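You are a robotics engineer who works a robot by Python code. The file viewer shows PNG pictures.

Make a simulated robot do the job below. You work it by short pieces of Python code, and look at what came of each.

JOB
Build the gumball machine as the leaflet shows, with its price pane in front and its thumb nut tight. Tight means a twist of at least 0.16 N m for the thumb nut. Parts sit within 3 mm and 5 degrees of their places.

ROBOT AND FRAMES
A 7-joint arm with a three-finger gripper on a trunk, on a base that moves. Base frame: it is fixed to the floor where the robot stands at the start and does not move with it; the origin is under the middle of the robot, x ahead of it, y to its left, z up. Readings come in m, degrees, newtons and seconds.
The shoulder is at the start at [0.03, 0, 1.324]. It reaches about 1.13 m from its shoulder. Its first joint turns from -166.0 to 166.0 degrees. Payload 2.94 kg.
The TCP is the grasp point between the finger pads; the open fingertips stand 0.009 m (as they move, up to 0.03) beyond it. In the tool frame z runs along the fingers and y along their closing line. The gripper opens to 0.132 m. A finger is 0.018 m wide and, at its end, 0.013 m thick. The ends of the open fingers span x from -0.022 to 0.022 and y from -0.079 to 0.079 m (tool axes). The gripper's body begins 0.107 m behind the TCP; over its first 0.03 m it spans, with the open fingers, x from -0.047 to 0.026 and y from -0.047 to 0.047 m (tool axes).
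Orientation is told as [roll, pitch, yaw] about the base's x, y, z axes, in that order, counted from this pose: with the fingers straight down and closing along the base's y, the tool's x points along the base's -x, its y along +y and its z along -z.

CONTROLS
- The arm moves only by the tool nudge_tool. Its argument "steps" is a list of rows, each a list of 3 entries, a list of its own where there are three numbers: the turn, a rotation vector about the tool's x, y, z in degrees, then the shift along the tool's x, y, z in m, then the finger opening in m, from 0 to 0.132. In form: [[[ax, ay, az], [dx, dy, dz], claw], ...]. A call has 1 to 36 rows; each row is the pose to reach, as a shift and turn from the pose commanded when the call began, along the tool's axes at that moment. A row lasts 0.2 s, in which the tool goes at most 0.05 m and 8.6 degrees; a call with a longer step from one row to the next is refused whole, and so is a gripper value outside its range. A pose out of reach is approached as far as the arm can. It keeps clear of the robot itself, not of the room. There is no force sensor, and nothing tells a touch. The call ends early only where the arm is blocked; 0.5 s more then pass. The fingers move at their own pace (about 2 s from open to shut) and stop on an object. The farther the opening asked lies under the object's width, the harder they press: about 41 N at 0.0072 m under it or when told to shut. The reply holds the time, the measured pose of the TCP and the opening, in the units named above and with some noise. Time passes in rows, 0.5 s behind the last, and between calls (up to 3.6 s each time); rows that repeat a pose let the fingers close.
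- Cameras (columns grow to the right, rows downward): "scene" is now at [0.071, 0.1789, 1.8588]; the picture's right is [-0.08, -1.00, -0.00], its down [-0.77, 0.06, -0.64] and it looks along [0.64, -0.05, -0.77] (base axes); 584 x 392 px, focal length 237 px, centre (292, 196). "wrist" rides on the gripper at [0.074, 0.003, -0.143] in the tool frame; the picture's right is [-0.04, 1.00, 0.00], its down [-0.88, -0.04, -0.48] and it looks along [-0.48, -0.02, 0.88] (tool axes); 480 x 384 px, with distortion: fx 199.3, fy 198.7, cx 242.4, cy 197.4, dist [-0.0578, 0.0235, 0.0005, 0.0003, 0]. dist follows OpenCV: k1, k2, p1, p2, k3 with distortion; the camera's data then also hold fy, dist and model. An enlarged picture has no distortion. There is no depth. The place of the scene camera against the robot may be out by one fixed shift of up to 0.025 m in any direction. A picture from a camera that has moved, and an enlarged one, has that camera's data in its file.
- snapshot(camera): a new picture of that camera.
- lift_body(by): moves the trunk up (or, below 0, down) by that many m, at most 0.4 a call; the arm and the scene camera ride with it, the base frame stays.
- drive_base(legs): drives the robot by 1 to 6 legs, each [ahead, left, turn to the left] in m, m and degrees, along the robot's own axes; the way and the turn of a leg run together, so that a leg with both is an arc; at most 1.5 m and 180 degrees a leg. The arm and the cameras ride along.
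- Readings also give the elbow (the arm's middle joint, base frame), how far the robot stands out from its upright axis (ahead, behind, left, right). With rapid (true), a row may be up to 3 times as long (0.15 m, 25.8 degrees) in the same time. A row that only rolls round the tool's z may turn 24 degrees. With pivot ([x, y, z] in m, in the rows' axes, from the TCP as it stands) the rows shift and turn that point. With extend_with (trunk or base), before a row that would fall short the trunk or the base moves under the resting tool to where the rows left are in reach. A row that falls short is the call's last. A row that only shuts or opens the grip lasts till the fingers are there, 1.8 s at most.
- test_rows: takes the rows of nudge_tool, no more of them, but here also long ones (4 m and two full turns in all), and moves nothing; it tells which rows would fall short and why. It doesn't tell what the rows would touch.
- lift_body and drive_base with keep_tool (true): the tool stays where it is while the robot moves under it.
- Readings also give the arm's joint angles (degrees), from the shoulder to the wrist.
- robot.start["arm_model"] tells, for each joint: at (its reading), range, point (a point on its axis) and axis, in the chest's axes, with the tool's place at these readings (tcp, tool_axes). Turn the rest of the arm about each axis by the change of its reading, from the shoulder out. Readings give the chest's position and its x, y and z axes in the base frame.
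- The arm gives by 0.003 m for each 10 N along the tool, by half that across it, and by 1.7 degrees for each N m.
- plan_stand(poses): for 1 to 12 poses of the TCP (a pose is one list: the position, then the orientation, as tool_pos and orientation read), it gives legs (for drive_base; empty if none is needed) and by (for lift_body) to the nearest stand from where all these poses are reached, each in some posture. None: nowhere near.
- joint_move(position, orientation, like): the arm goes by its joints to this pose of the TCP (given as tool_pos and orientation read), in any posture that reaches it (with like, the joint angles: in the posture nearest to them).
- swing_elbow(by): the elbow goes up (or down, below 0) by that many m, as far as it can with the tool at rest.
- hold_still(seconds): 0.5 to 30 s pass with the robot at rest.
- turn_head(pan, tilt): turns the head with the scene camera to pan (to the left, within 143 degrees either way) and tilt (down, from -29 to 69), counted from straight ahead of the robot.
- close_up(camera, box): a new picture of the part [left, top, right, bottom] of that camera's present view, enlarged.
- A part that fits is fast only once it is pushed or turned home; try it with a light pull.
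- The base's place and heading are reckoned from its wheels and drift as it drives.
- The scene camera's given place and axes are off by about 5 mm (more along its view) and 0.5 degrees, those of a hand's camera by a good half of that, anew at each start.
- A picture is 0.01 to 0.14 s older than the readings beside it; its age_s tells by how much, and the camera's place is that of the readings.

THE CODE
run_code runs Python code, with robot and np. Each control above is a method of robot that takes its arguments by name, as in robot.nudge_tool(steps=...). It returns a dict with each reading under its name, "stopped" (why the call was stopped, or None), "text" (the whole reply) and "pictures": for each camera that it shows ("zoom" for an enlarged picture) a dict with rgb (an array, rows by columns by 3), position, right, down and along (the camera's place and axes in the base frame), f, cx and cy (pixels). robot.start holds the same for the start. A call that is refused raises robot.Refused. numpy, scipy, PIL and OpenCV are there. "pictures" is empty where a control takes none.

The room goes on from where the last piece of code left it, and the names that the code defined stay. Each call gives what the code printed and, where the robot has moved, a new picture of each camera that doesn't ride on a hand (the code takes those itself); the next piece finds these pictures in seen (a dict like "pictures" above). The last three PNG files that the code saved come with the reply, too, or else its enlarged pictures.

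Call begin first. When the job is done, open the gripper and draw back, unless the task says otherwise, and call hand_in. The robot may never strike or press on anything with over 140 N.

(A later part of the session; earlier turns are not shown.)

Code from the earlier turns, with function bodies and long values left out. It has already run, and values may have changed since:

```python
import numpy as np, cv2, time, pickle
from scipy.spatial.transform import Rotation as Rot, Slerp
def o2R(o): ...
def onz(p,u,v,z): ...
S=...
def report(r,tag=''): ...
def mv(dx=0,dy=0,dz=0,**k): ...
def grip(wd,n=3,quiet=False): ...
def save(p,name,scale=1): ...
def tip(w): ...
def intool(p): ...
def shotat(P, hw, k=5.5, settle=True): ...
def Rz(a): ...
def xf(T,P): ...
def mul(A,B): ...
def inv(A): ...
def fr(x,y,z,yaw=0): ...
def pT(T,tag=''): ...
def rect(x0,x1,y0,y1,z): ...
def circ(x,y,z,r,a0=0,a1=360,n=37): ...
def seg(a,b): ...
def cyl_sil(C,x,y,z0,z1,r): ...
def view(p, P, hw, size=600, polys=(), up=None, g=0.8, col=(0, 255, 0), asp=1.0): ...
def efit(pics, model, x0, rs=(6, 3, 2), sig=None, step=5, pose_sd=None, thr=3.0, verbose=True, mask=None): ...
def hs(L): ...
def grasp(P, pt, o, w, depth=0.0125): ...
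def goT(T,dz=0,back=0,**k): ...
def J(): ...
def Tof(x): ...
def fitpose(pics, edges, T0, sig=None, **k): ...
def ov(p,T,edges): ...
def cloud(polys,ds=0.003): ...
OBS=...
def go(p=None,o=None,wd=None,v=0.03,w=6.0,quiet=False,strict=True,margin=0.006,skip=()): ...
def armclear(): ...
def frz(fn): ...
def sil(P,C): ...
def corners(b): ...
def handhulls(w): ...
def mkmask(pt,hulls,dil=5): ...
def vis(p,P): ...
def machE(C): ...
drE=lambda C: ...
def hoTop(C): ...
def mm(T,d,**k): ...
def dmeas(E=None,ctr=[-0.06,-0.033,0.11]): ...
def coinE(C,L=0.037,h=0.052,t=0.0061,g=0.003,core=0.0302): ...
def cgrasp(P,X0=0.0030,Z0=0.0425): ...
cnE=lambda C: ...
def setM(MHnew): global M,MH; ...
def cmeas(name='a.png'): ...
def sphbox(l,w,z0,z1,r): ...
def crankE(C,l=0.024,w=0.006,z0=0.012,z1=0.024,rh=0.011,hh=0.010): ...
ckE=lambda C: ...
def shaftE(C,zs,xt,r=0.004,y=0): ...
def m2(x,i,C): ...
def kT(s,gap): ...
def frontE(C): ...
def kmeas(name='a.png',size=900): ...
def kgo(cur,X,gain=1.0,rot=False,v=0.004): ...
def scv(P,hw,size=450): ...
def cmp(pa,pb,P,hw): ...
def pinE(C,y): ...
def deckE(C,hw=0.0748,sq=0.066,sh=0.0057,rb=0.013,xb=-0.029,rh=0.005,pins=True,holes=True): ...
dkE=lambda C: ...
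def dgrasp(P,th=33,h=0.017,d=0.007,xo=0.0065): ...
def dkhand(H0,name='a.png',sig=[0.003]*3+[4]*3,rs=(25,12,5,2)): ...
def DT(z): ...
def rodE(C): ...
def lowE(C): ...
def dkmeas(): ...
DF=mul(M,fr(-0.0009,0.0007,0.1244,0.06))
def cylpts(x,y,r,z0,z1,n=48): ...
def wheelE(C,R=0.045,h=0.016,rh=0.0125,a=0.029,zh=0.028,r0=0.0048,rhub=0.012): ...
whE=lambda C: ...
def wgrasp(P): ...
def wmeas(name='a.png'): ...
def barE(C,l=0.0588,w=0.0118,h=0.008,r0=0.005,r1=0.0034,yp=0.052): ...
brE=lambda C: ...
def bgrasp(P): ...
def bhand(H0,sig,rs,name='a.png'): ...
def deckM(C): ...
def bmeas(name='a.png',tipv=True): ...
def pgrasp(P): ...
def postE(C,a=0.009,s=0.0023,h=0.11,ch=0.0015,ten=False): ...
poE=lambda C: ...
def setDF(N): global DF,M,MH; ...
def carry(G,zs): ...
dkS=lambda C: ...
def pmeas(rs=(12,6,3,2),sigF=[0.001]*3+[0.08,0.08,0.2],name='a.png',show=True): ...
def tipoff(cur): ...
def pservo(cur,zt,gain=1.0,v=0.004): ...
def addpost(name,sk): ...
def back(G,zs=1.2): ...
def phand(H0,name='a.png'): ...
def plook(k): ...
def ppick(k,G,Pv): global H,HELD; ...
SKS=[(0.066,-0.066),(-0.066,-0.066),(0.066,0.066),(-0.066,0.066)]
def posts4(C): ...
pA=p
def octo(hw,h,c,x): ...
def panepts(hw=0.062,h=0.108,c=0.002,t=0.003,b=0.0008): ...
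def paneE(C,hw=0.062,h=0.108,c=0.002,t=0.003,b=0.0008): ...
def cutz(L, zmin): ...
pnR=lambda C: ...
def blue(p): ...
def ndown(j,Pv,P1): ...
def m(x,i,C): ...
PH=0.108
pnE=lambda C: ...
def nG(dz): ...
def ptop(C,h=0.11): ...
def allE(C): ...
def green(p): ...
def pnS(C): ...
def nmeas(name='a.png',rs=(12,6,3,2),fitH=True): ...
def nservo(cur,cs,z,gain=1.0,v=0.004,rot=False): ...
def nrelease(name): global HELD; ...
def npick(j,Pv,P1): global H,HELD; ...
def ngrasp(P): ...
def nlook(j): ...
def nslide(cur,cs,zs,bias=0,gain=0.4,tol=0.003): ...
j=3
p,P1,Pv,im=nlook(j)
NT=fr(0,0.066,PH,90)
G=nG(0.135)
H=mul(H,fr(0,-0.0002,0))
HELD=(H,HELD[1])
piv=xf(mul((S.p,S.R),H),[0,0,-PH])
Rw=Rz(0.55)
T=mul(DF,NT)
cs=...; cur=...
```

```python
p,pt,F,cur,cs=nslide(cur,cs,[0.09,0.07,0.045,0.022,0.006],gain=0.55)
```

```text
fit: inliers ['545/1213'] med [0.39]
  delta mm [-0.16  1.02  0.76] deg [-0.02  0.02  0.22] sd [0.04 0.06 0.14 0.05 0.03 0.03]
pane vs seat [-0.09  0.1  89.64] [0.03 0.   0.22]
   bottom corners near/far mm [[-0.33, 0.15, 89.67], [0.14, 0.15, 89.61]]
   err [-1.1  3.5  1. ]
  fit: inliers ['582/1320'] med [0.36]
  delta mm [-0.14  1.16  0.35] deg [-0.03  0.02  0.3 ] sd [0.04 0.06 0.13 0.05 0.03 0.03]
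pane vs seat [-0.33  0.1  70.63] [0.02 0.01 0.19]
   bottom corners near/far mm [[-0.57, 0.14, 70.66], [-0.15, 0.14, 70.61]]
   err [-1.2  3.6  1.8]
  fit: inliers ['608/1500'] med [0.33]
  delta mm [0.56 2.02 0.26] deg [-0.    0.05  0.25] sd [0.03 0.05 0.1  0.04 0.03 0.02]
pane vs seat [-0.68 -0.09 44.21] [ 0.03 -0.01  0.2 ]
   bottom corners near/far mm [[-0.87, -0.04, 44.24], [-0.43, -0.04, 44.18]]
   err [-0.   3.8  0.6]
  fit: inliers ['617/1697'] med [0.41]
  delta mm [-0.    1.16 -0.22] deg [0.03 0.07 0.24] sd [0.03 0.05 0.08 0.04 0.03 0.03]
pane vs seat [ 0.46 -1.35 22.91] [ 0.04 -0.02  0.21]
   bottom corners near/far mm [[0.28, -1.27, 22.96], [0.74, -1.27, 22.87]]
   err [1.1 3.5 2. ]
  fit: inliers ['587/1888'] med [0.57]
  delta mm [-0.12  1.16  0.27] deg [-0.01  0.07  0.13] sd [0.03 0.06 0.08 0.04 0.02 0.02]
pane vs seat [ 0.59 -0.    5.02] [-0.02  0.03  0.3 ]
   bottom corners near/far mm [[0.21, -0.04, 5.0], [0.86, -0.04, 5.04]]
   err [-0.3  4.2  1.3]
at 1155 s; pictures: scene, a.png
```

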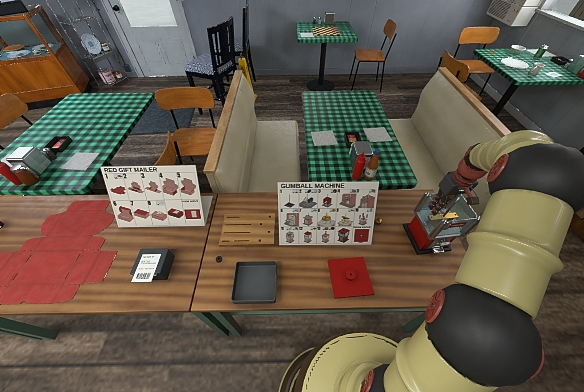

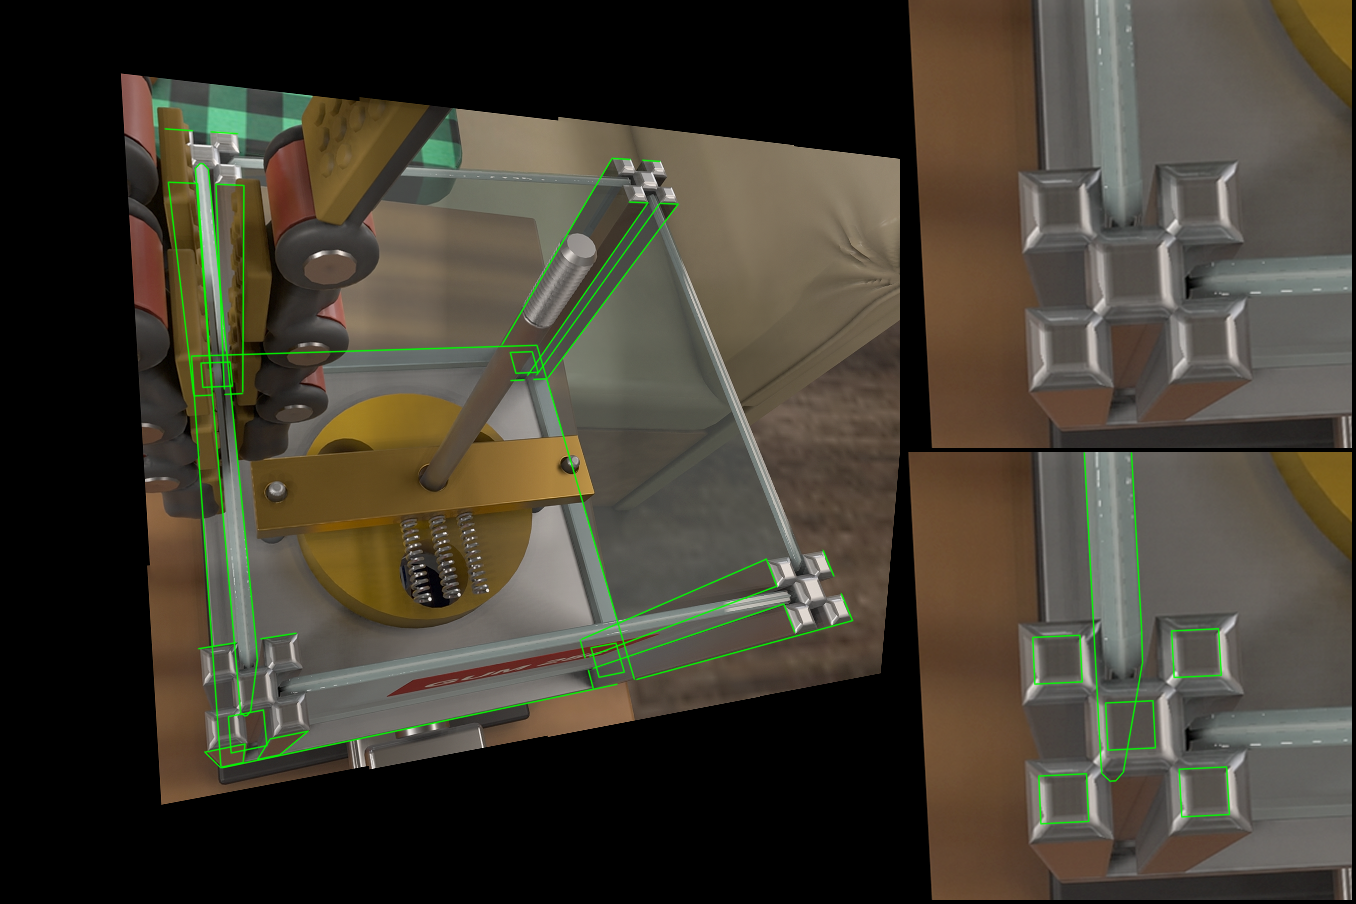

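```python
mm(mul(DF,NT),[-0.3,0,-4.7],v=0.002); p,pt,F,cur,cs=nmeas()
assert cs[:,2].mean()<0.0032
mm(DF,[0,0,0.8],v=0.002)
nrelease('m_g3')
grip(0.12,4)
go(xf(DF,[0,0.0,0.235]),DF[1]@o2R([0,-8,0]))
p=shotat(xf(DF,corners([-0.075,0.075,-0.075,0.075,0,0.11])),0.01,k=5); pB=p
save(view(p,xf(DF,[0,0,0.07]),0.115,1000)['im'],'a.png')
go(xf(DF,[-0.17,0.03,0.2]),DF[1]@o2R([0,-30,-10]),quiet=True); go(xf(DF,[-0.15,0.03,0.07]),DF[1]@o2R([0,-55,-10])); armclear()
p=shotat(xf(DF,corners([-0.075,0.075,-0.075,0.075,-0.01,0.12])),0.01,k=5); pC=p
save(view(p,xf(DF,[-0.06,0,0.05]),0.10,1100,up=[0,0,1])['im'],'b.png')
```

```text
pos [0.6752, -0.2738, 1.0301] ori [0.1, -3.9, 3.0] w 0.0028 err [-1.5  4.2  1.9] [ 0.   0.1 -0.1] 
  fit: inliers ['537/1926'] med [0.6]
  delta mm [-0.41  1.46 -0.37] deg [ 0.05 -0.02  0.16] sd [0.03 0.04 0.07 0.03 0.02 0.02]
pane vs seat [0.23 0.65 1.65] [0.21 0.07 0.31]
   bottom corners near/far mm [[-0.25, 1.04, 1.88], [0.43, 1.04, 1.42]]
 pos [0.6753, -0.2738, 1.0301] ori [0.1, -3.7, 3.0] w 0.0028 err [-1.4  4.2  1.1] [-0.   0.3 -0.1] 
 pos [0.6755, -0.2738, 1.03] ori [0.1, -4.2, 3.1] w 0.0238 err [-1.2  4.2  1. ] [ 0.  -0.2  0. ] 
 pos [0.6761, -0.2743, 1.08] ori [0.1, -4.3, 3.1] w 0.0238 err [-0.6  3.7  1. ] [ 0.  -0.3  0. ] 
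 pos [0.6761, -0.2742, 1.1806] ori [0.1, -4.2, 3.1] w 0.0238 err [-0.6  3.8  1.6] [ 0.  -0.2  0. ] 
 pos [0.6764, -0.2739, 1.1805] ori [0.0, -3.9, 3.0] w 0.1202 err [-0.3  4.1  1.5] [-0.1  0.1 -0.1] 
 pos [0.6819, -0.3375, 1.1557] ori [0.2, -7.9, 2.5] w 0.1202 err [-0.7  3.5  0.4] [ 0.2  0.1 -0. ] 
 pos [0.5302, -0.3147, 0.9913] ori [-0.3, -55.3, -7.2] w 0.1202 err [-1.2  3.   1. ] [-0.2 -0.3  0. ] 
  arm clear {} joints [67.3, -4.2, 73.4, 79.4, 95.3, 45.1, -141.2] chest z 1.2129
at 1171 s; pictures: scene, a.png, b.png
```

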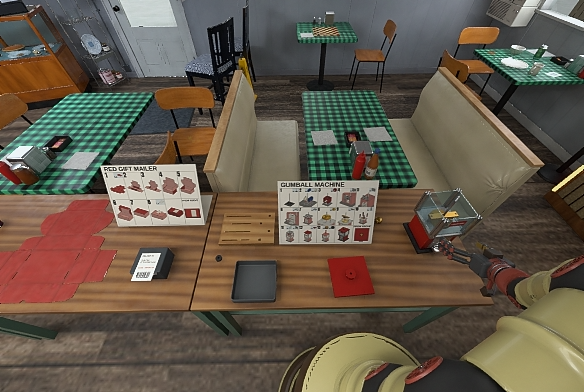

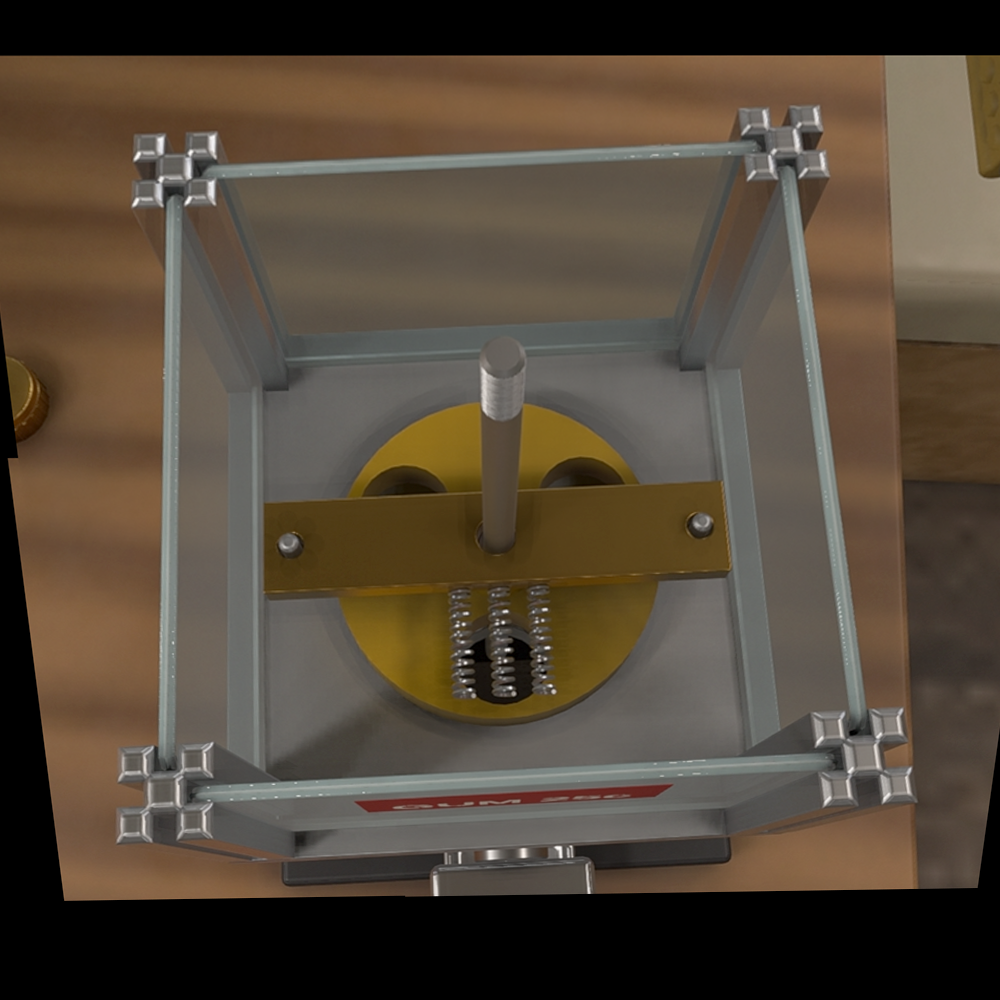

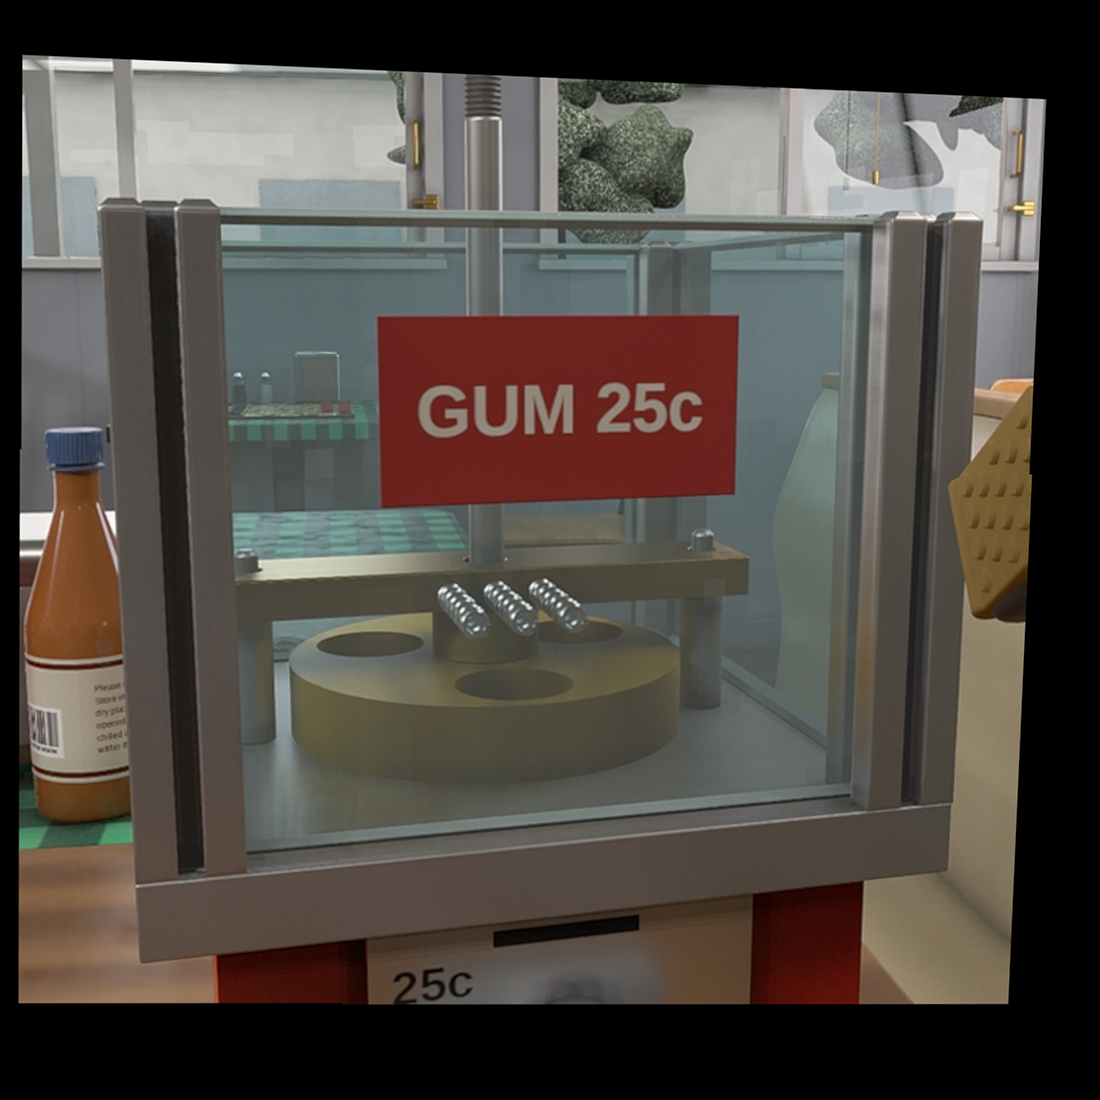

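```python
def m(x,i,C):
    T=mul(DF,Tof(x)); Cl=frz(lambda: xf(inv(T),C)); return [xf(T,e) for e in allE(Cl)]
x=efit([pA,pB,pC],m,np.zeros(6),sig=[0.002]*3+[0.1,0.1,0.5],rs=(10,5,3,2),pose_sd=0.0006); print(np.round(x*[1000,1000,1000,1,1,1],2))
setDF(mul(DF,Tof(x)))
go(xf(DF,[-0.17,0.03,0.2]),DF[1]@o2R([0,-30,-10]),quiet=True); J()
go([0.56,-0.15,1.12],[0,-10,-20],quiet=True); J()
go([0.56,0.06,0.97],[0,-10,-60]); armclear()
Lc=np.array([0.523,0.058,0.79])
p=shotat(Lc+corners([-0.09,0.09,-0.09,0.09,0,0.02]),0.01,k=4); QL=[p]
save(view(p,Lc,0.13,900,up=[0,0,1])['im'],'a.png')
```

```text
fit: inliers ['441/766', '461/941', '837/1583'] med [0.4, 0.3, 0.37]
  cam shifts mm [[0.12, 0.11, 0.1], [-0.35, -0.47, -0.12], [0.26, 0.36, 0.01]]
[-0.24  0.11  0.02 -0.01  0.03  0.16]
DF [ 682.35 -340.9   920.32] [0.   0.   2.69]
[61.1, -2.9, 39.7, 93.6, 40.9, 37.6, -83.7] [0.2079, 0.002, 1.5902]
[35.6, -4.1, 30.8, 103.1, 3.9, 40.2, -17.7] [0.2273, 0.0671, 1.6189]
 pos [0.5614, 0.0633, 0.9712] ori [0.1, -10.2, -60.2] w 0.1202 err [1.4 3.3 1.2] [-0.1 -0.2 -0.2] 
  arm clear {} joints [5.6, -4.1, 46.1, 108.2, -19.9, 24.9, 72.9] chest z 1.2132
at 1179 s; pictures: scene, a.png
```

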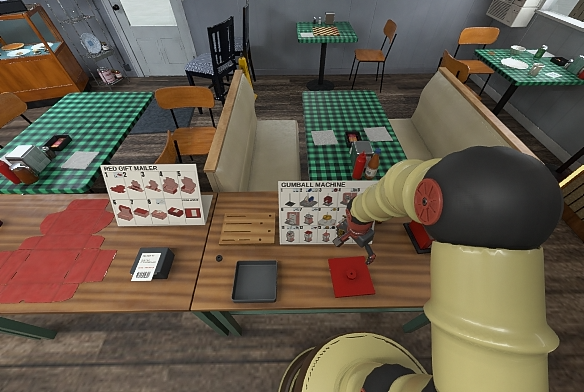

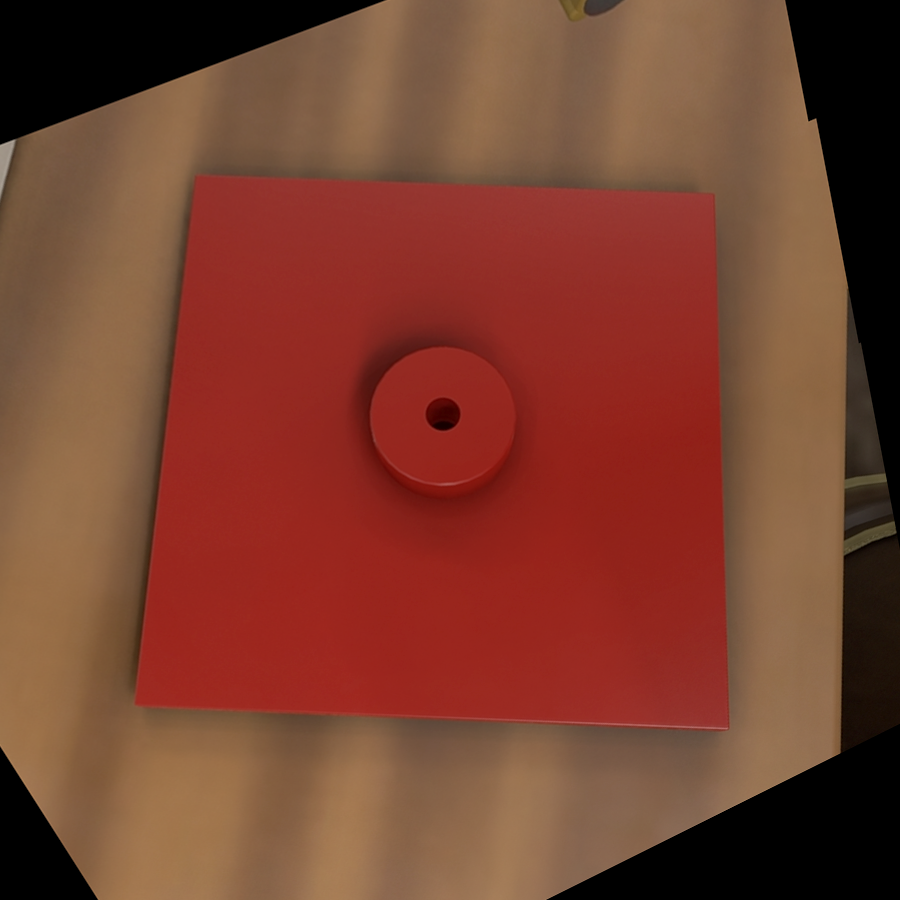

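```python
go([0.54,0.09,0.90],[0,-25,-85]); armclear()
p=shotat(Lc+corners([-0.09,0.09,-0.09,0.09,0,0.02]),0.01,k=4); QL.append(p)
go([0.54,0.12,0.87],[0,-52,-88]); armclear()
p=shotat(Lc+corners([-0.09,0.09,-0.09,0.09,0,0.02]),0.01,k=5); QL.append(p)
save(hs([view(q,Lc,0.14,900,up=[0,0,1],asp=0.8)['im'] for q in QL[1:]]),'a.png')
```

```text
pos [0.5411, 0.0935, 0.8983] ori [0.3, -25.3, -85.3] w 0.1202 err [ 1.1  3.5 -1.7] [-0.3 -0.3 -0.2] 
  arm clear {} joints [-9.2, -4.6, 66.1, 94.7, -47.3, 35.3, 136.9] chest z 1.2108
 pos [0.5388, 0.1227, 0.8705] ori [-0.2, -52.1, -88.0] w 0.1202 err [-1.2  2.7  0.5] [-0.1  0.1 -0.2] 
  arm clear {} joints [-25.2, 11.8, 71.7, 77.5, -55.2, 61.3, 160.4] chest z 1.2115
at 1184 s; pictures: scene, a.png
```

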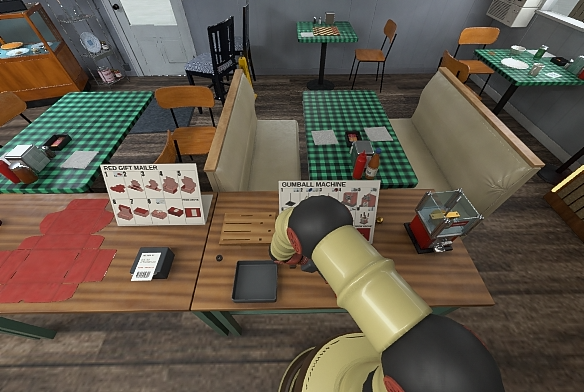

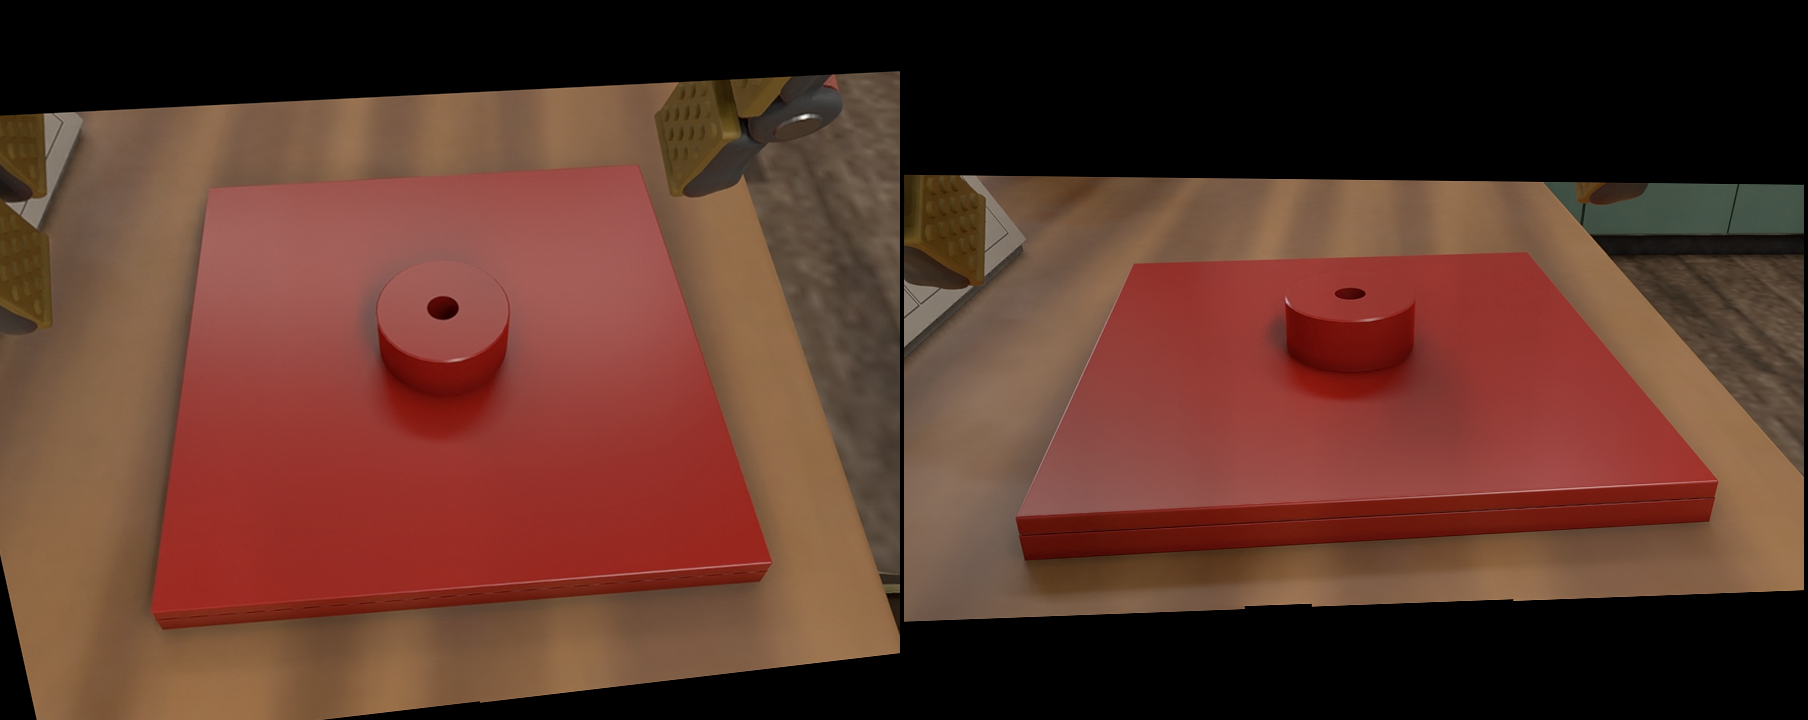

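```python
def lidE(C,hw=0.08,t=0.005,sk=0.007,rb=0.02,hb=0.018,rh=0.0048,skirt=True):
    # origin: top of the plate
    E=[rect(-hw,hw,-hw,hw,0),circ(0,0,hb,rh,n=25)]
    E.append(sil(cylpts(0,0,rb,0.0003,hb-0.0004),C))
    if skirt:
        for ax in(0,1):
            for s in(-1,1):
                if C[ax]*s>hw+0.02:
                    for z in(-t,-t-sk):
                        a=np.zeros((2,3)); a[:,ax]=s*hw; a[:,1-ax]=[-hw,hw]; a[:,2]=z; E.append(a)
    return E
def m(x,i,C):
    T=fr(*x[:4]); Cl=frz(lambda: xf(inv(T),C)); return [xf(T,e) for e in lidE(Cl,*x[4:])]
q=view(QL[0],Lc,0.13,900,up=[0,0,1])
cs_=np.array([onz(q,u,v,0.794) for u,v in((196,176),(714,195),(729,728),(136,705))]); c0=cs_.mean(0); d=cs_[0]-cs_[1]+cs_[3]-cs_[2]; yaw=np.degrees(np.arctan2(d[1],d[0])); print(c0,yaw,np.linalg.norm(d)/2)
x0=np.r_[c0,yaw,0.08,0.005,0.007,0.02,0.018,0.0048]
x=efit(QL,m,x0,rs=(14,8,4,2),sig=[0.004]*3+[2]+[0.003]*6,pose_sd=0.0006,thr=2)
print(np.round(x*[1000,1000,1000,1,1000,1000,1000,1000,1000,1000],2)); print(np.round(efit.sd*1000,2))
save(hs([view(c,Lc,0.13,640,up=[0,0,1],polys=m(x,0,c['position']))['im'] for c in efit.cams]),'a.png')
xl=x.copy()
```

```text
[0.5249 0.0543 0.794 ] 1.0485355554081255 0.1584701705920188
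  fit: inliers ['397/448', '628/746', '917/971'] med [0.16, 0.26, 0.25]
  cam shifts mm [[-0.5, -0.51, -0.71], [-0.22, 0.34, 0.76], [0.73, 0.2, -0.02]]
[524.55  53.38 792.7    0.98  79.65   4.65   7.02  19.81  17.35   4.66]
[ 0.37  0.69  0.82 37.2   0.29  0.04  0.05  0.1   0.13  0.09]
at 1184 s; pictures: a.png
```

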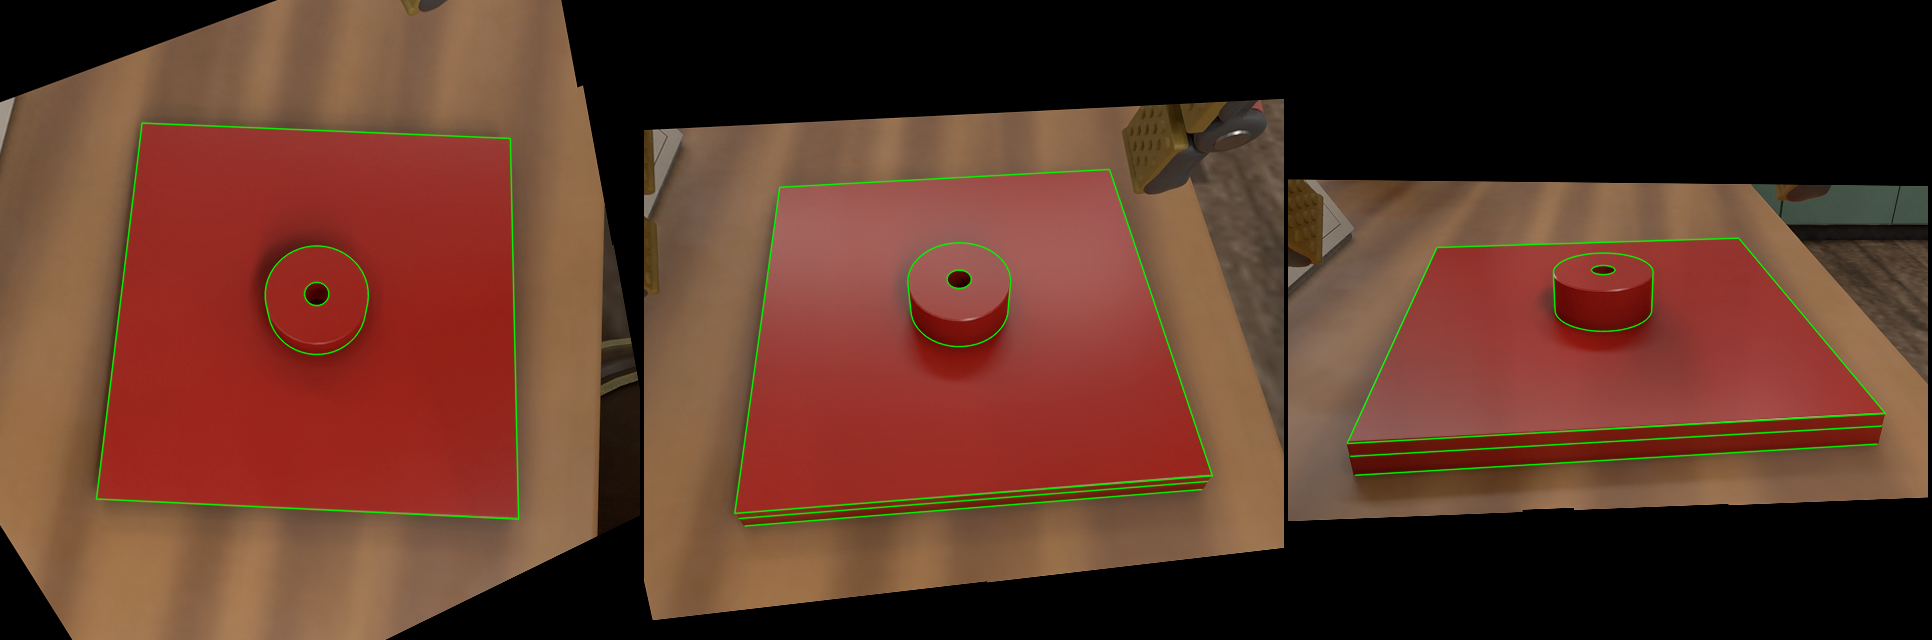

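```python
LD=xl[4:].copy(); LF=fr(*xl[:4]); ldE=lambda C: lidE(C,*LD)
def rodS(C,x0,y0,x1,y1,zt=0.1535,r=0.004):
    E=[]
    for s in cyl_sil(C,0,0,0.045,0.128,r):
        f=(s[:,2:3])/zt; E.append(s+np.c_[x0+(x1-x0)*f,y0+(y1-y0)*f,0*f])
    return E
def postT(sk,dx,dy): return (np.array([sk[0],sk[1],0.]),Rot.from_rotvec([-dy/0.11,dx/0.11,0]).as_matrix())
def m(x,i,C):
    T=mul(DF,Tof(x)); Cl=frz(lambda: xf(inv(T),C)); E=list(dkS(Cl))+rodS(Cl,x[6],x[7],x[8],x[9])
    if i>0:
        for k,sk in enumerate(SKS):
            Tp=postT(sk,x[10+2*k],x[11+2*k]); E+=[xf(Tp,e) for e in poE(Cl-Tp[0])]
    return [xf(T,e) for e in E]
x=efit([pA,pB,pC],m,np.r_[np.zeros(6),0.0009,-0.0007,0.0009,-0.0007,np.zeros(8)],sig=[0.001]*3+[0.05,0.05,0.3]+[0.001]*4+[0.001]*8,rs=(8,5,3,2),pose_sd=0.0006)
print(np.round(x[:6]*[1000,1000,1000,1,1,1],2),'rod',np.round(x[6:10]*1000,2),'posts',np.round(x[10:]*1000,2)); print(np.round(efit.sd*1000,2))
T=mul(DF,Tof(x))
cs3=efit.cams
ims=[view(c,xf(T,[0,0,0.135]),0.025,500,up=[0,0,1],polys=m(x,1,c['position'])+[xf(T,circ(x[8],x[9],0.1535,0.003))])['im'] for c in cs3]
save(hs(ims),'a.png'); xr=x.copy()
```

```text
fit: inliers ['247/395', '523/981', '943/1689'] med [0.27, 0.24, 0.35]
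  cam shifts mm [[0.09, -0.21, -0.06], [-0.22, -0.33, -0.0], [0.14, 0.48, 0.05]]
[-0.03  0.17  0.06 -0.01 -0.01  0.03] rod [ 0.3  -0.74  0.28 -0.6 ] posts [ 0.4   0.    0.26 -0.29  0.42 -0.19  0.54  0.  ]
[ 0.35  0.36  0.36 39.42 43.82 47.56  0.52  0.31  0.39  0.23  0.27  0.21  0.19  0.16  0.3   0.19  0.29  0.12]
at 1184 s; pictures: a.png
```

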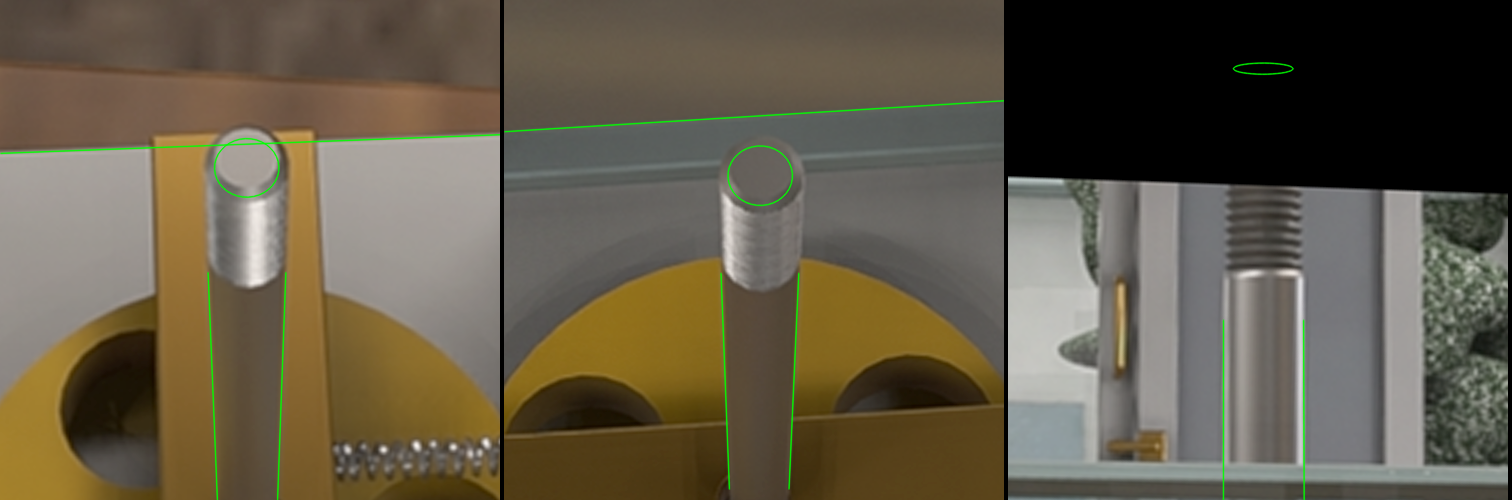

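```python
RT=np.array([0.0004,-0.0007])
TH=18
def lgrasp(P): return grasp(P,[0,0,0.0132],[0,-TH,-90],0.04,depth=0.0048)
OBS['lid']=(xf(LF,np.vstack([cloud([rect(-0.08,0.08,-0.08,0.08,0)]),cloud([circ(0,0,0.0175,0.02),circ(0,0,0.009,0.02)])])),0.0)
G=lgrasp(LF)
print('lowest finger corner above plate mm',(min(xf(G,[[sx*0.022,0.02,tip(0.04)] for sx in(-1,1)])[:,2])-LF[0][2])*1000)
go([0.54,0.09,0.91],[0,-25,-88],quiet=True); grip(0.058,4); goT(G,dz=0.035); armclear()
p=shotat(xf(LF,corners([-0.08,0.08,-0.08,0.08,0,0.02])),0.008,k=5); pt=intool(p)
P1=fitpose([p],ldE,LF,sig=[0.002,0.002,0.002,0.15,0.15,1],rs=(14,7,3,2),thr=2,mask=mkmask(pt,handhulls(S.r['width']),3))
Pv=vis(p,P1); pT(P1); pT(Pv)
save(view(p,xf(P1,[0,0,0]),0.115,900,polys=ov(p,P1,ldE))['im'],'a.png')
```

```text
lowest finger corner above plate mm 1.836554845534466
 pos [0.5405, 0.0943, 0.9108] ori [0.1, -25.2, -88.3] w 0.0579 err [0.5 4.3 0.8] [-0.2 -0.1 -0.3] 
 pos [0.5252, 0.0649, 0.8636] ori [-0.2, -18.0, -89.2] w 0.0579 err [ 0.8  3.7 -1.3] [-0.   0.2 -0.2] 
  arm clear {} joints [-0.6, -3.1, 67.8, 94.7, -42.7, 27.1, 130.0] chest z 1.2106
  fit: inliers ['859/1137'] med [0.34]
  delta mm [ 0.27 -0.14 -0.09] deg [ 0.13 -0.02  0.01] sd [0.04 0.02 0.07 0.05 0.09 0.03]
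 [524.82  53.24 792.61] [ 0.13 -0.02  0.99]
 [523.7   50.61 794.06] [ 0.3  -0.09  1.19]
at 1189 s; pictures: scene, a.png
```

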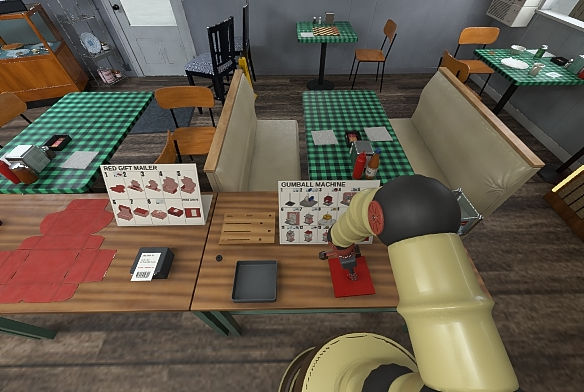

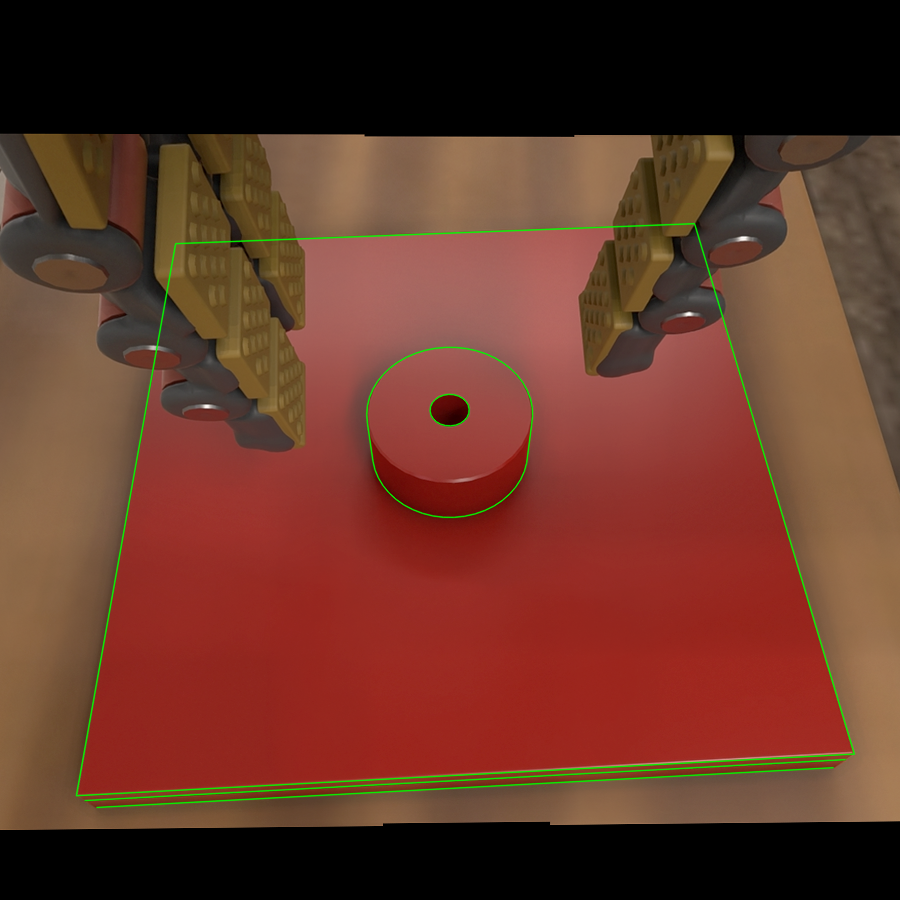

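```python
OBS.pop('lid')
G=lgrasp(Pv); goT(G,dz=0.004,v=0.008,margin=0.002)
Hwant=mul(inv(lgrasp(fr(0,0,0))),fr(0,0,0))
def lhand(H0,sig=[0.0015]*3+[0.3,0.3,0.5],rs=(10,5,3,2)):
    p=shotat(xf(mul((S.p,S.R),H0),corners([-0.08,0.08,-0.08,0.08,-0.012,0.02])),0.008,k=5.5); pt=intool(p)
    H1=fitpose([pt],ldE,H0,sig=sig,rs=rs,thr=2,mask=mkmask(pt,handhulls(S.r['width']),3))
    return p,pt,H1
for it in range(3):
    p,pt,H1=lhand(mul(inv((np.array(S.r['tool_pos']),o2R(S.r['orientation']))),P1))
    d=xf(inv(H1),xf(Hwant,[0,0,0.0132]))-[0,0,0.0132]; print('hand offset in lid frame mm',np.round(d*1000,2))
    if np.abs(d).max()<0.0006 or it==2: break
    mm(P1,-d*1000*0.9,quiet=True)
save(view(pt,xf(H1,[0,0,0]),0.11,900,polys=ov(pt,H1,ldE))['im'],'a.png')
```

```text
pos [0.5235, 0.0603, 0.8354] ori [0.2, -17.9, -88.9] w 0.0579 err [0.  2.1 0.1] [-0.2 -0.1 -0. ] 
  fit: inliers ['837/1393'] med [0.36]
  delta mm [-0.75 -0.16 -0.11] deg [-0.2   0.09 -0.02] sd [0.04 0.02 0.05 0.04 0.08 0.02]
hand offset in lid frame mm [-0.36 -0.53  5.72]
  fit: inliers ['859/1414'] med [0.33]
  delta mm [ 0.14  0.2  -0.16] deg [-0.24  0.07 -0.01] sd [0.04 0.02 0.04 0.04 0.07 0.02]
hand offset in lid frame mm [ 0.57 -0.13  1.18]
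  fit: inliers ['857/1422'] med [0.32]
  delta mm [-0.31 -0.09  0.14] deg [-0.26  0.05 -0.01] sd [0.04 0.02 0.04 0.04 0.07 0.02]
hand offset in lid frame mm [-0.48  0.3  -0.82]
at 1193 s; pictures: scene, a.png
```

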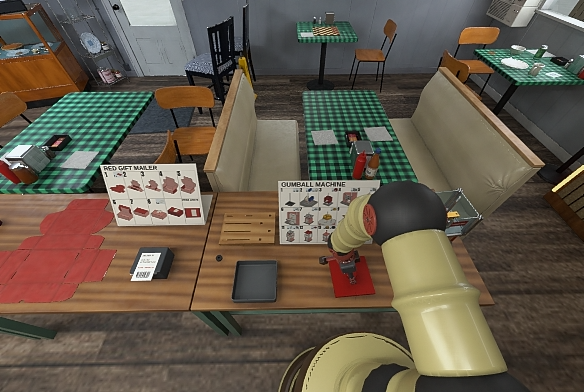

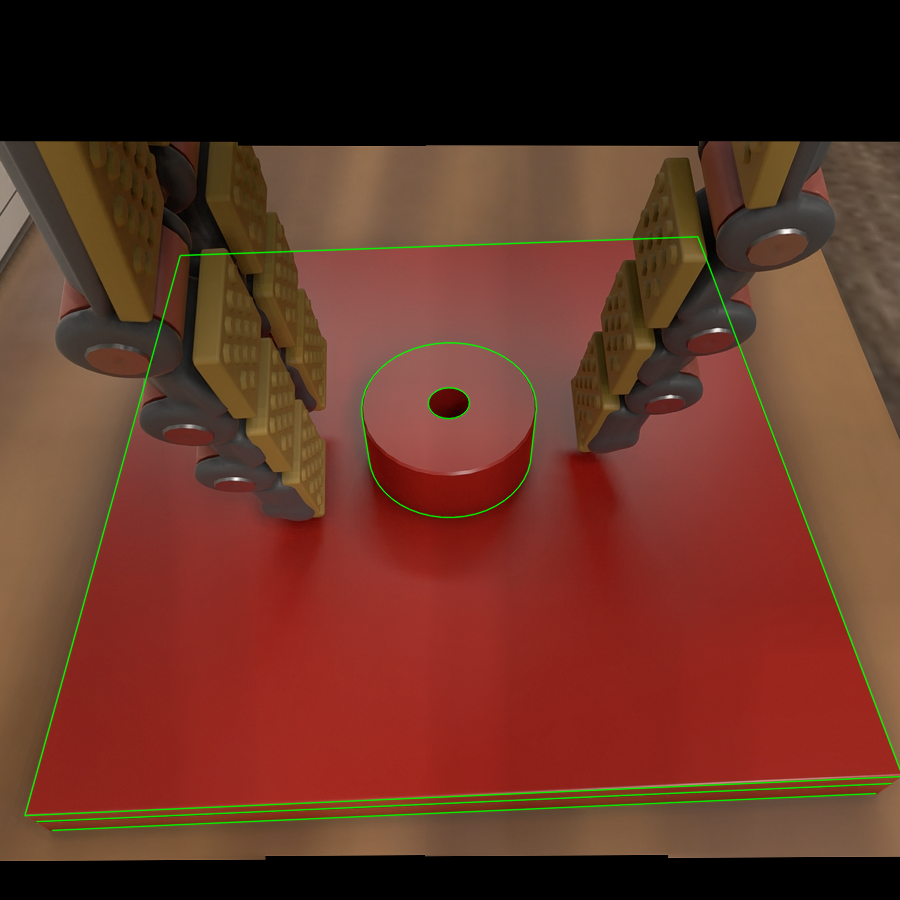

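```python
grip(0.046,2,quiet=True); grip(0.028,4)
p,pt,H2=lhand(H1); pT(mul(inv(H1),H2),'shift on closing')
mv(dz=0.012,v=0.003,margin=0.002)
p,pt,H=lhand(H2,sig=[0.002]*3+[3,3,2],rs=(20,10,5,3,2)); pT(mul(inv(H2),H),'shift on lifting'); pT(mul(p['T'],H),'lid in world')
save(view(pt,xf(H,[0,0,0]),0.11,900,polys=ov(pt,H,ldE))['im'],'a.png')
```

```text
pos [0.524, 0.0617, 0.8294] ori [0.1, -17.9, -88.8] w 0.0379 err [0.7 2.9 0.4] [-0.2 -0.   0. ] 
  fit: inliers ['810/1421'] med [0.33]
  delta mm [-0.28  0.07 -0.29] deg [ 0.11 -0.04  0.03] sd [0.06 0.02 0.05 0.04 0.09 0.03]
shift on closing [-0.28  0.07 -0.29] [ 0.11 -0.04  0.03]
 pos [0.5232, 0.062, 0.841] ori [0.1, -17.9, -88.8] w 0.0379 err [-0.1  3.2 -0. ] [-0.2 -0.   0. ] 
  fit: inliers ['965/1421'] med [0.24]
  delta mm [-0.03  0.01  0.06] deg [-0.02 -0.09  0.03] sd [0.06 0.02 0.04 0.04 0.09 0.02]
shift on lifting [-0.03  0.01  0.06] [-0.02 -0.09  0.03]
lid in world [524.56  54.28 803.99] [ 0.06 -0.02  1.04]
at 1198 s; pictures: scene, a.png
```

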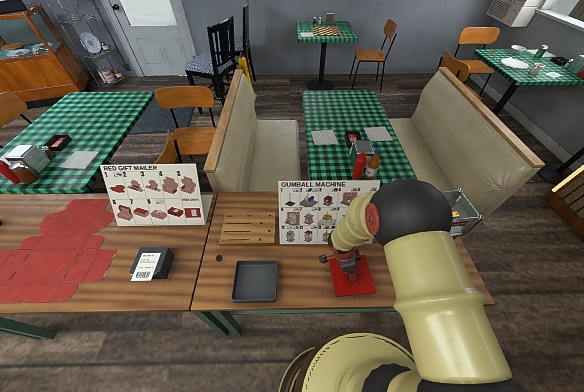

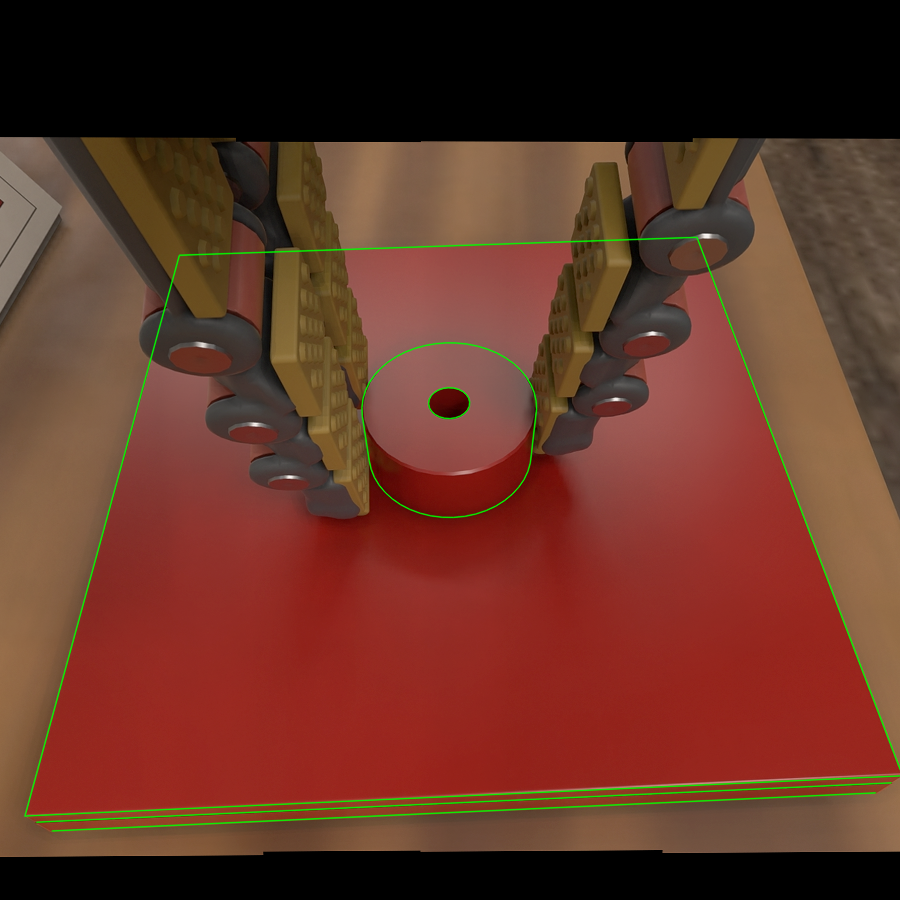

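```python
HELD=(H,[-0.08,0.08,-0.08,0.08,-0.012,0.0])
def lG(z): return mul(mul(DF,fr(*RT,z)),inv(H))
mv(dz=0.1,v=0.015,quiet=True); go([S.p[0],S.p[1],1.17],v=0.025,quiet=True); J()
G=lG(0.21); print(G[0]); go([0.6,-0.15,1.17],G[1],v=0.025,quiet=True); goT(G,v=0.02); goT(lG(0.178),v=0.008); armclear()
def nearE(C):
    E=[seg([-0.0748,0.0748,0],[0.0748,0.0748,0]),seg([-0.0748,0.0748,-0.012],[0.0748,0.0748,-0.012])]
    for k,sk in enumerate(SKS):
        if sk[1]>0:
            Tp=postT(sk,xr[10+2*k],xr[11+2*k]); E+=[xf(Tp,e) for e in poE(C-Tp[0])]
    return E
p=shotat(np.vstack([xf(DF,corners([-0.085,0.085,0.04,0.085,-0.12,0.11])),xf(mul((S.p,S.R),H),corners([-0.08,0.08,-0.03,0.08,-0.012,0.0]))]),0.008,k=5.5); pt=intool(p); F0=mul(inv(p['T']),DF)
save(view(pt,xf(H,[0,0.06,0]),0.12,1300,polys=ov(pt,H,ldE)+ov(pt,F0,nearE)+ov(pt,F0,dkS),asp=0.75)['im'],'a.png')
save(view(pt,xf(F0,[0,0.075,0.03]),0.11,1500,asp=0.3)['im'],'b.png')
print([np.round(e*1000,1).tolist() for e in dkS(np.array([0,0.3,0.3])) if len(e)==2])
```

```text
[-0.2, -22.1, 40.1, 106.1, -21.3, 57.4, 101.5] [0.1522, 0.1386, 1.6255]
[ 0.6822 -0.3336  1.1669]
 pos [0.6806, -0.329, 1.1664] ori [0.4, -17.9, -87.1] w 0.0379 err [-1.6  4.6 -0.5] [-0.  -0.3  0.2] 
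 pos [0.6809, -0.3297, 1.1341] ori [0.4, -17.8, -87.1] w 0.0379 err [-1.3  3.9 -0.8] [ 0.1 -0.3  0.2] 
  arm clear {} joints [36.0, 19.9, 30.0, 66.4, -17.2, 53.1, 60.9] chest z 1.2178
[[[-74.8, -74.8, 0.0], [-74.8, 74.8, 0.0]], [[-74.8, -74.8, 0.0], [74.8, -74.8, 0.0]], [[74.8, -74.8, 0.0], [74.8, 74.8, 0.0]], [[-74.8, 74.8, -13.8], [74.8, 74.8, -13.8]]]
at 1212 s; pictures: scene, a.png, b.png
```

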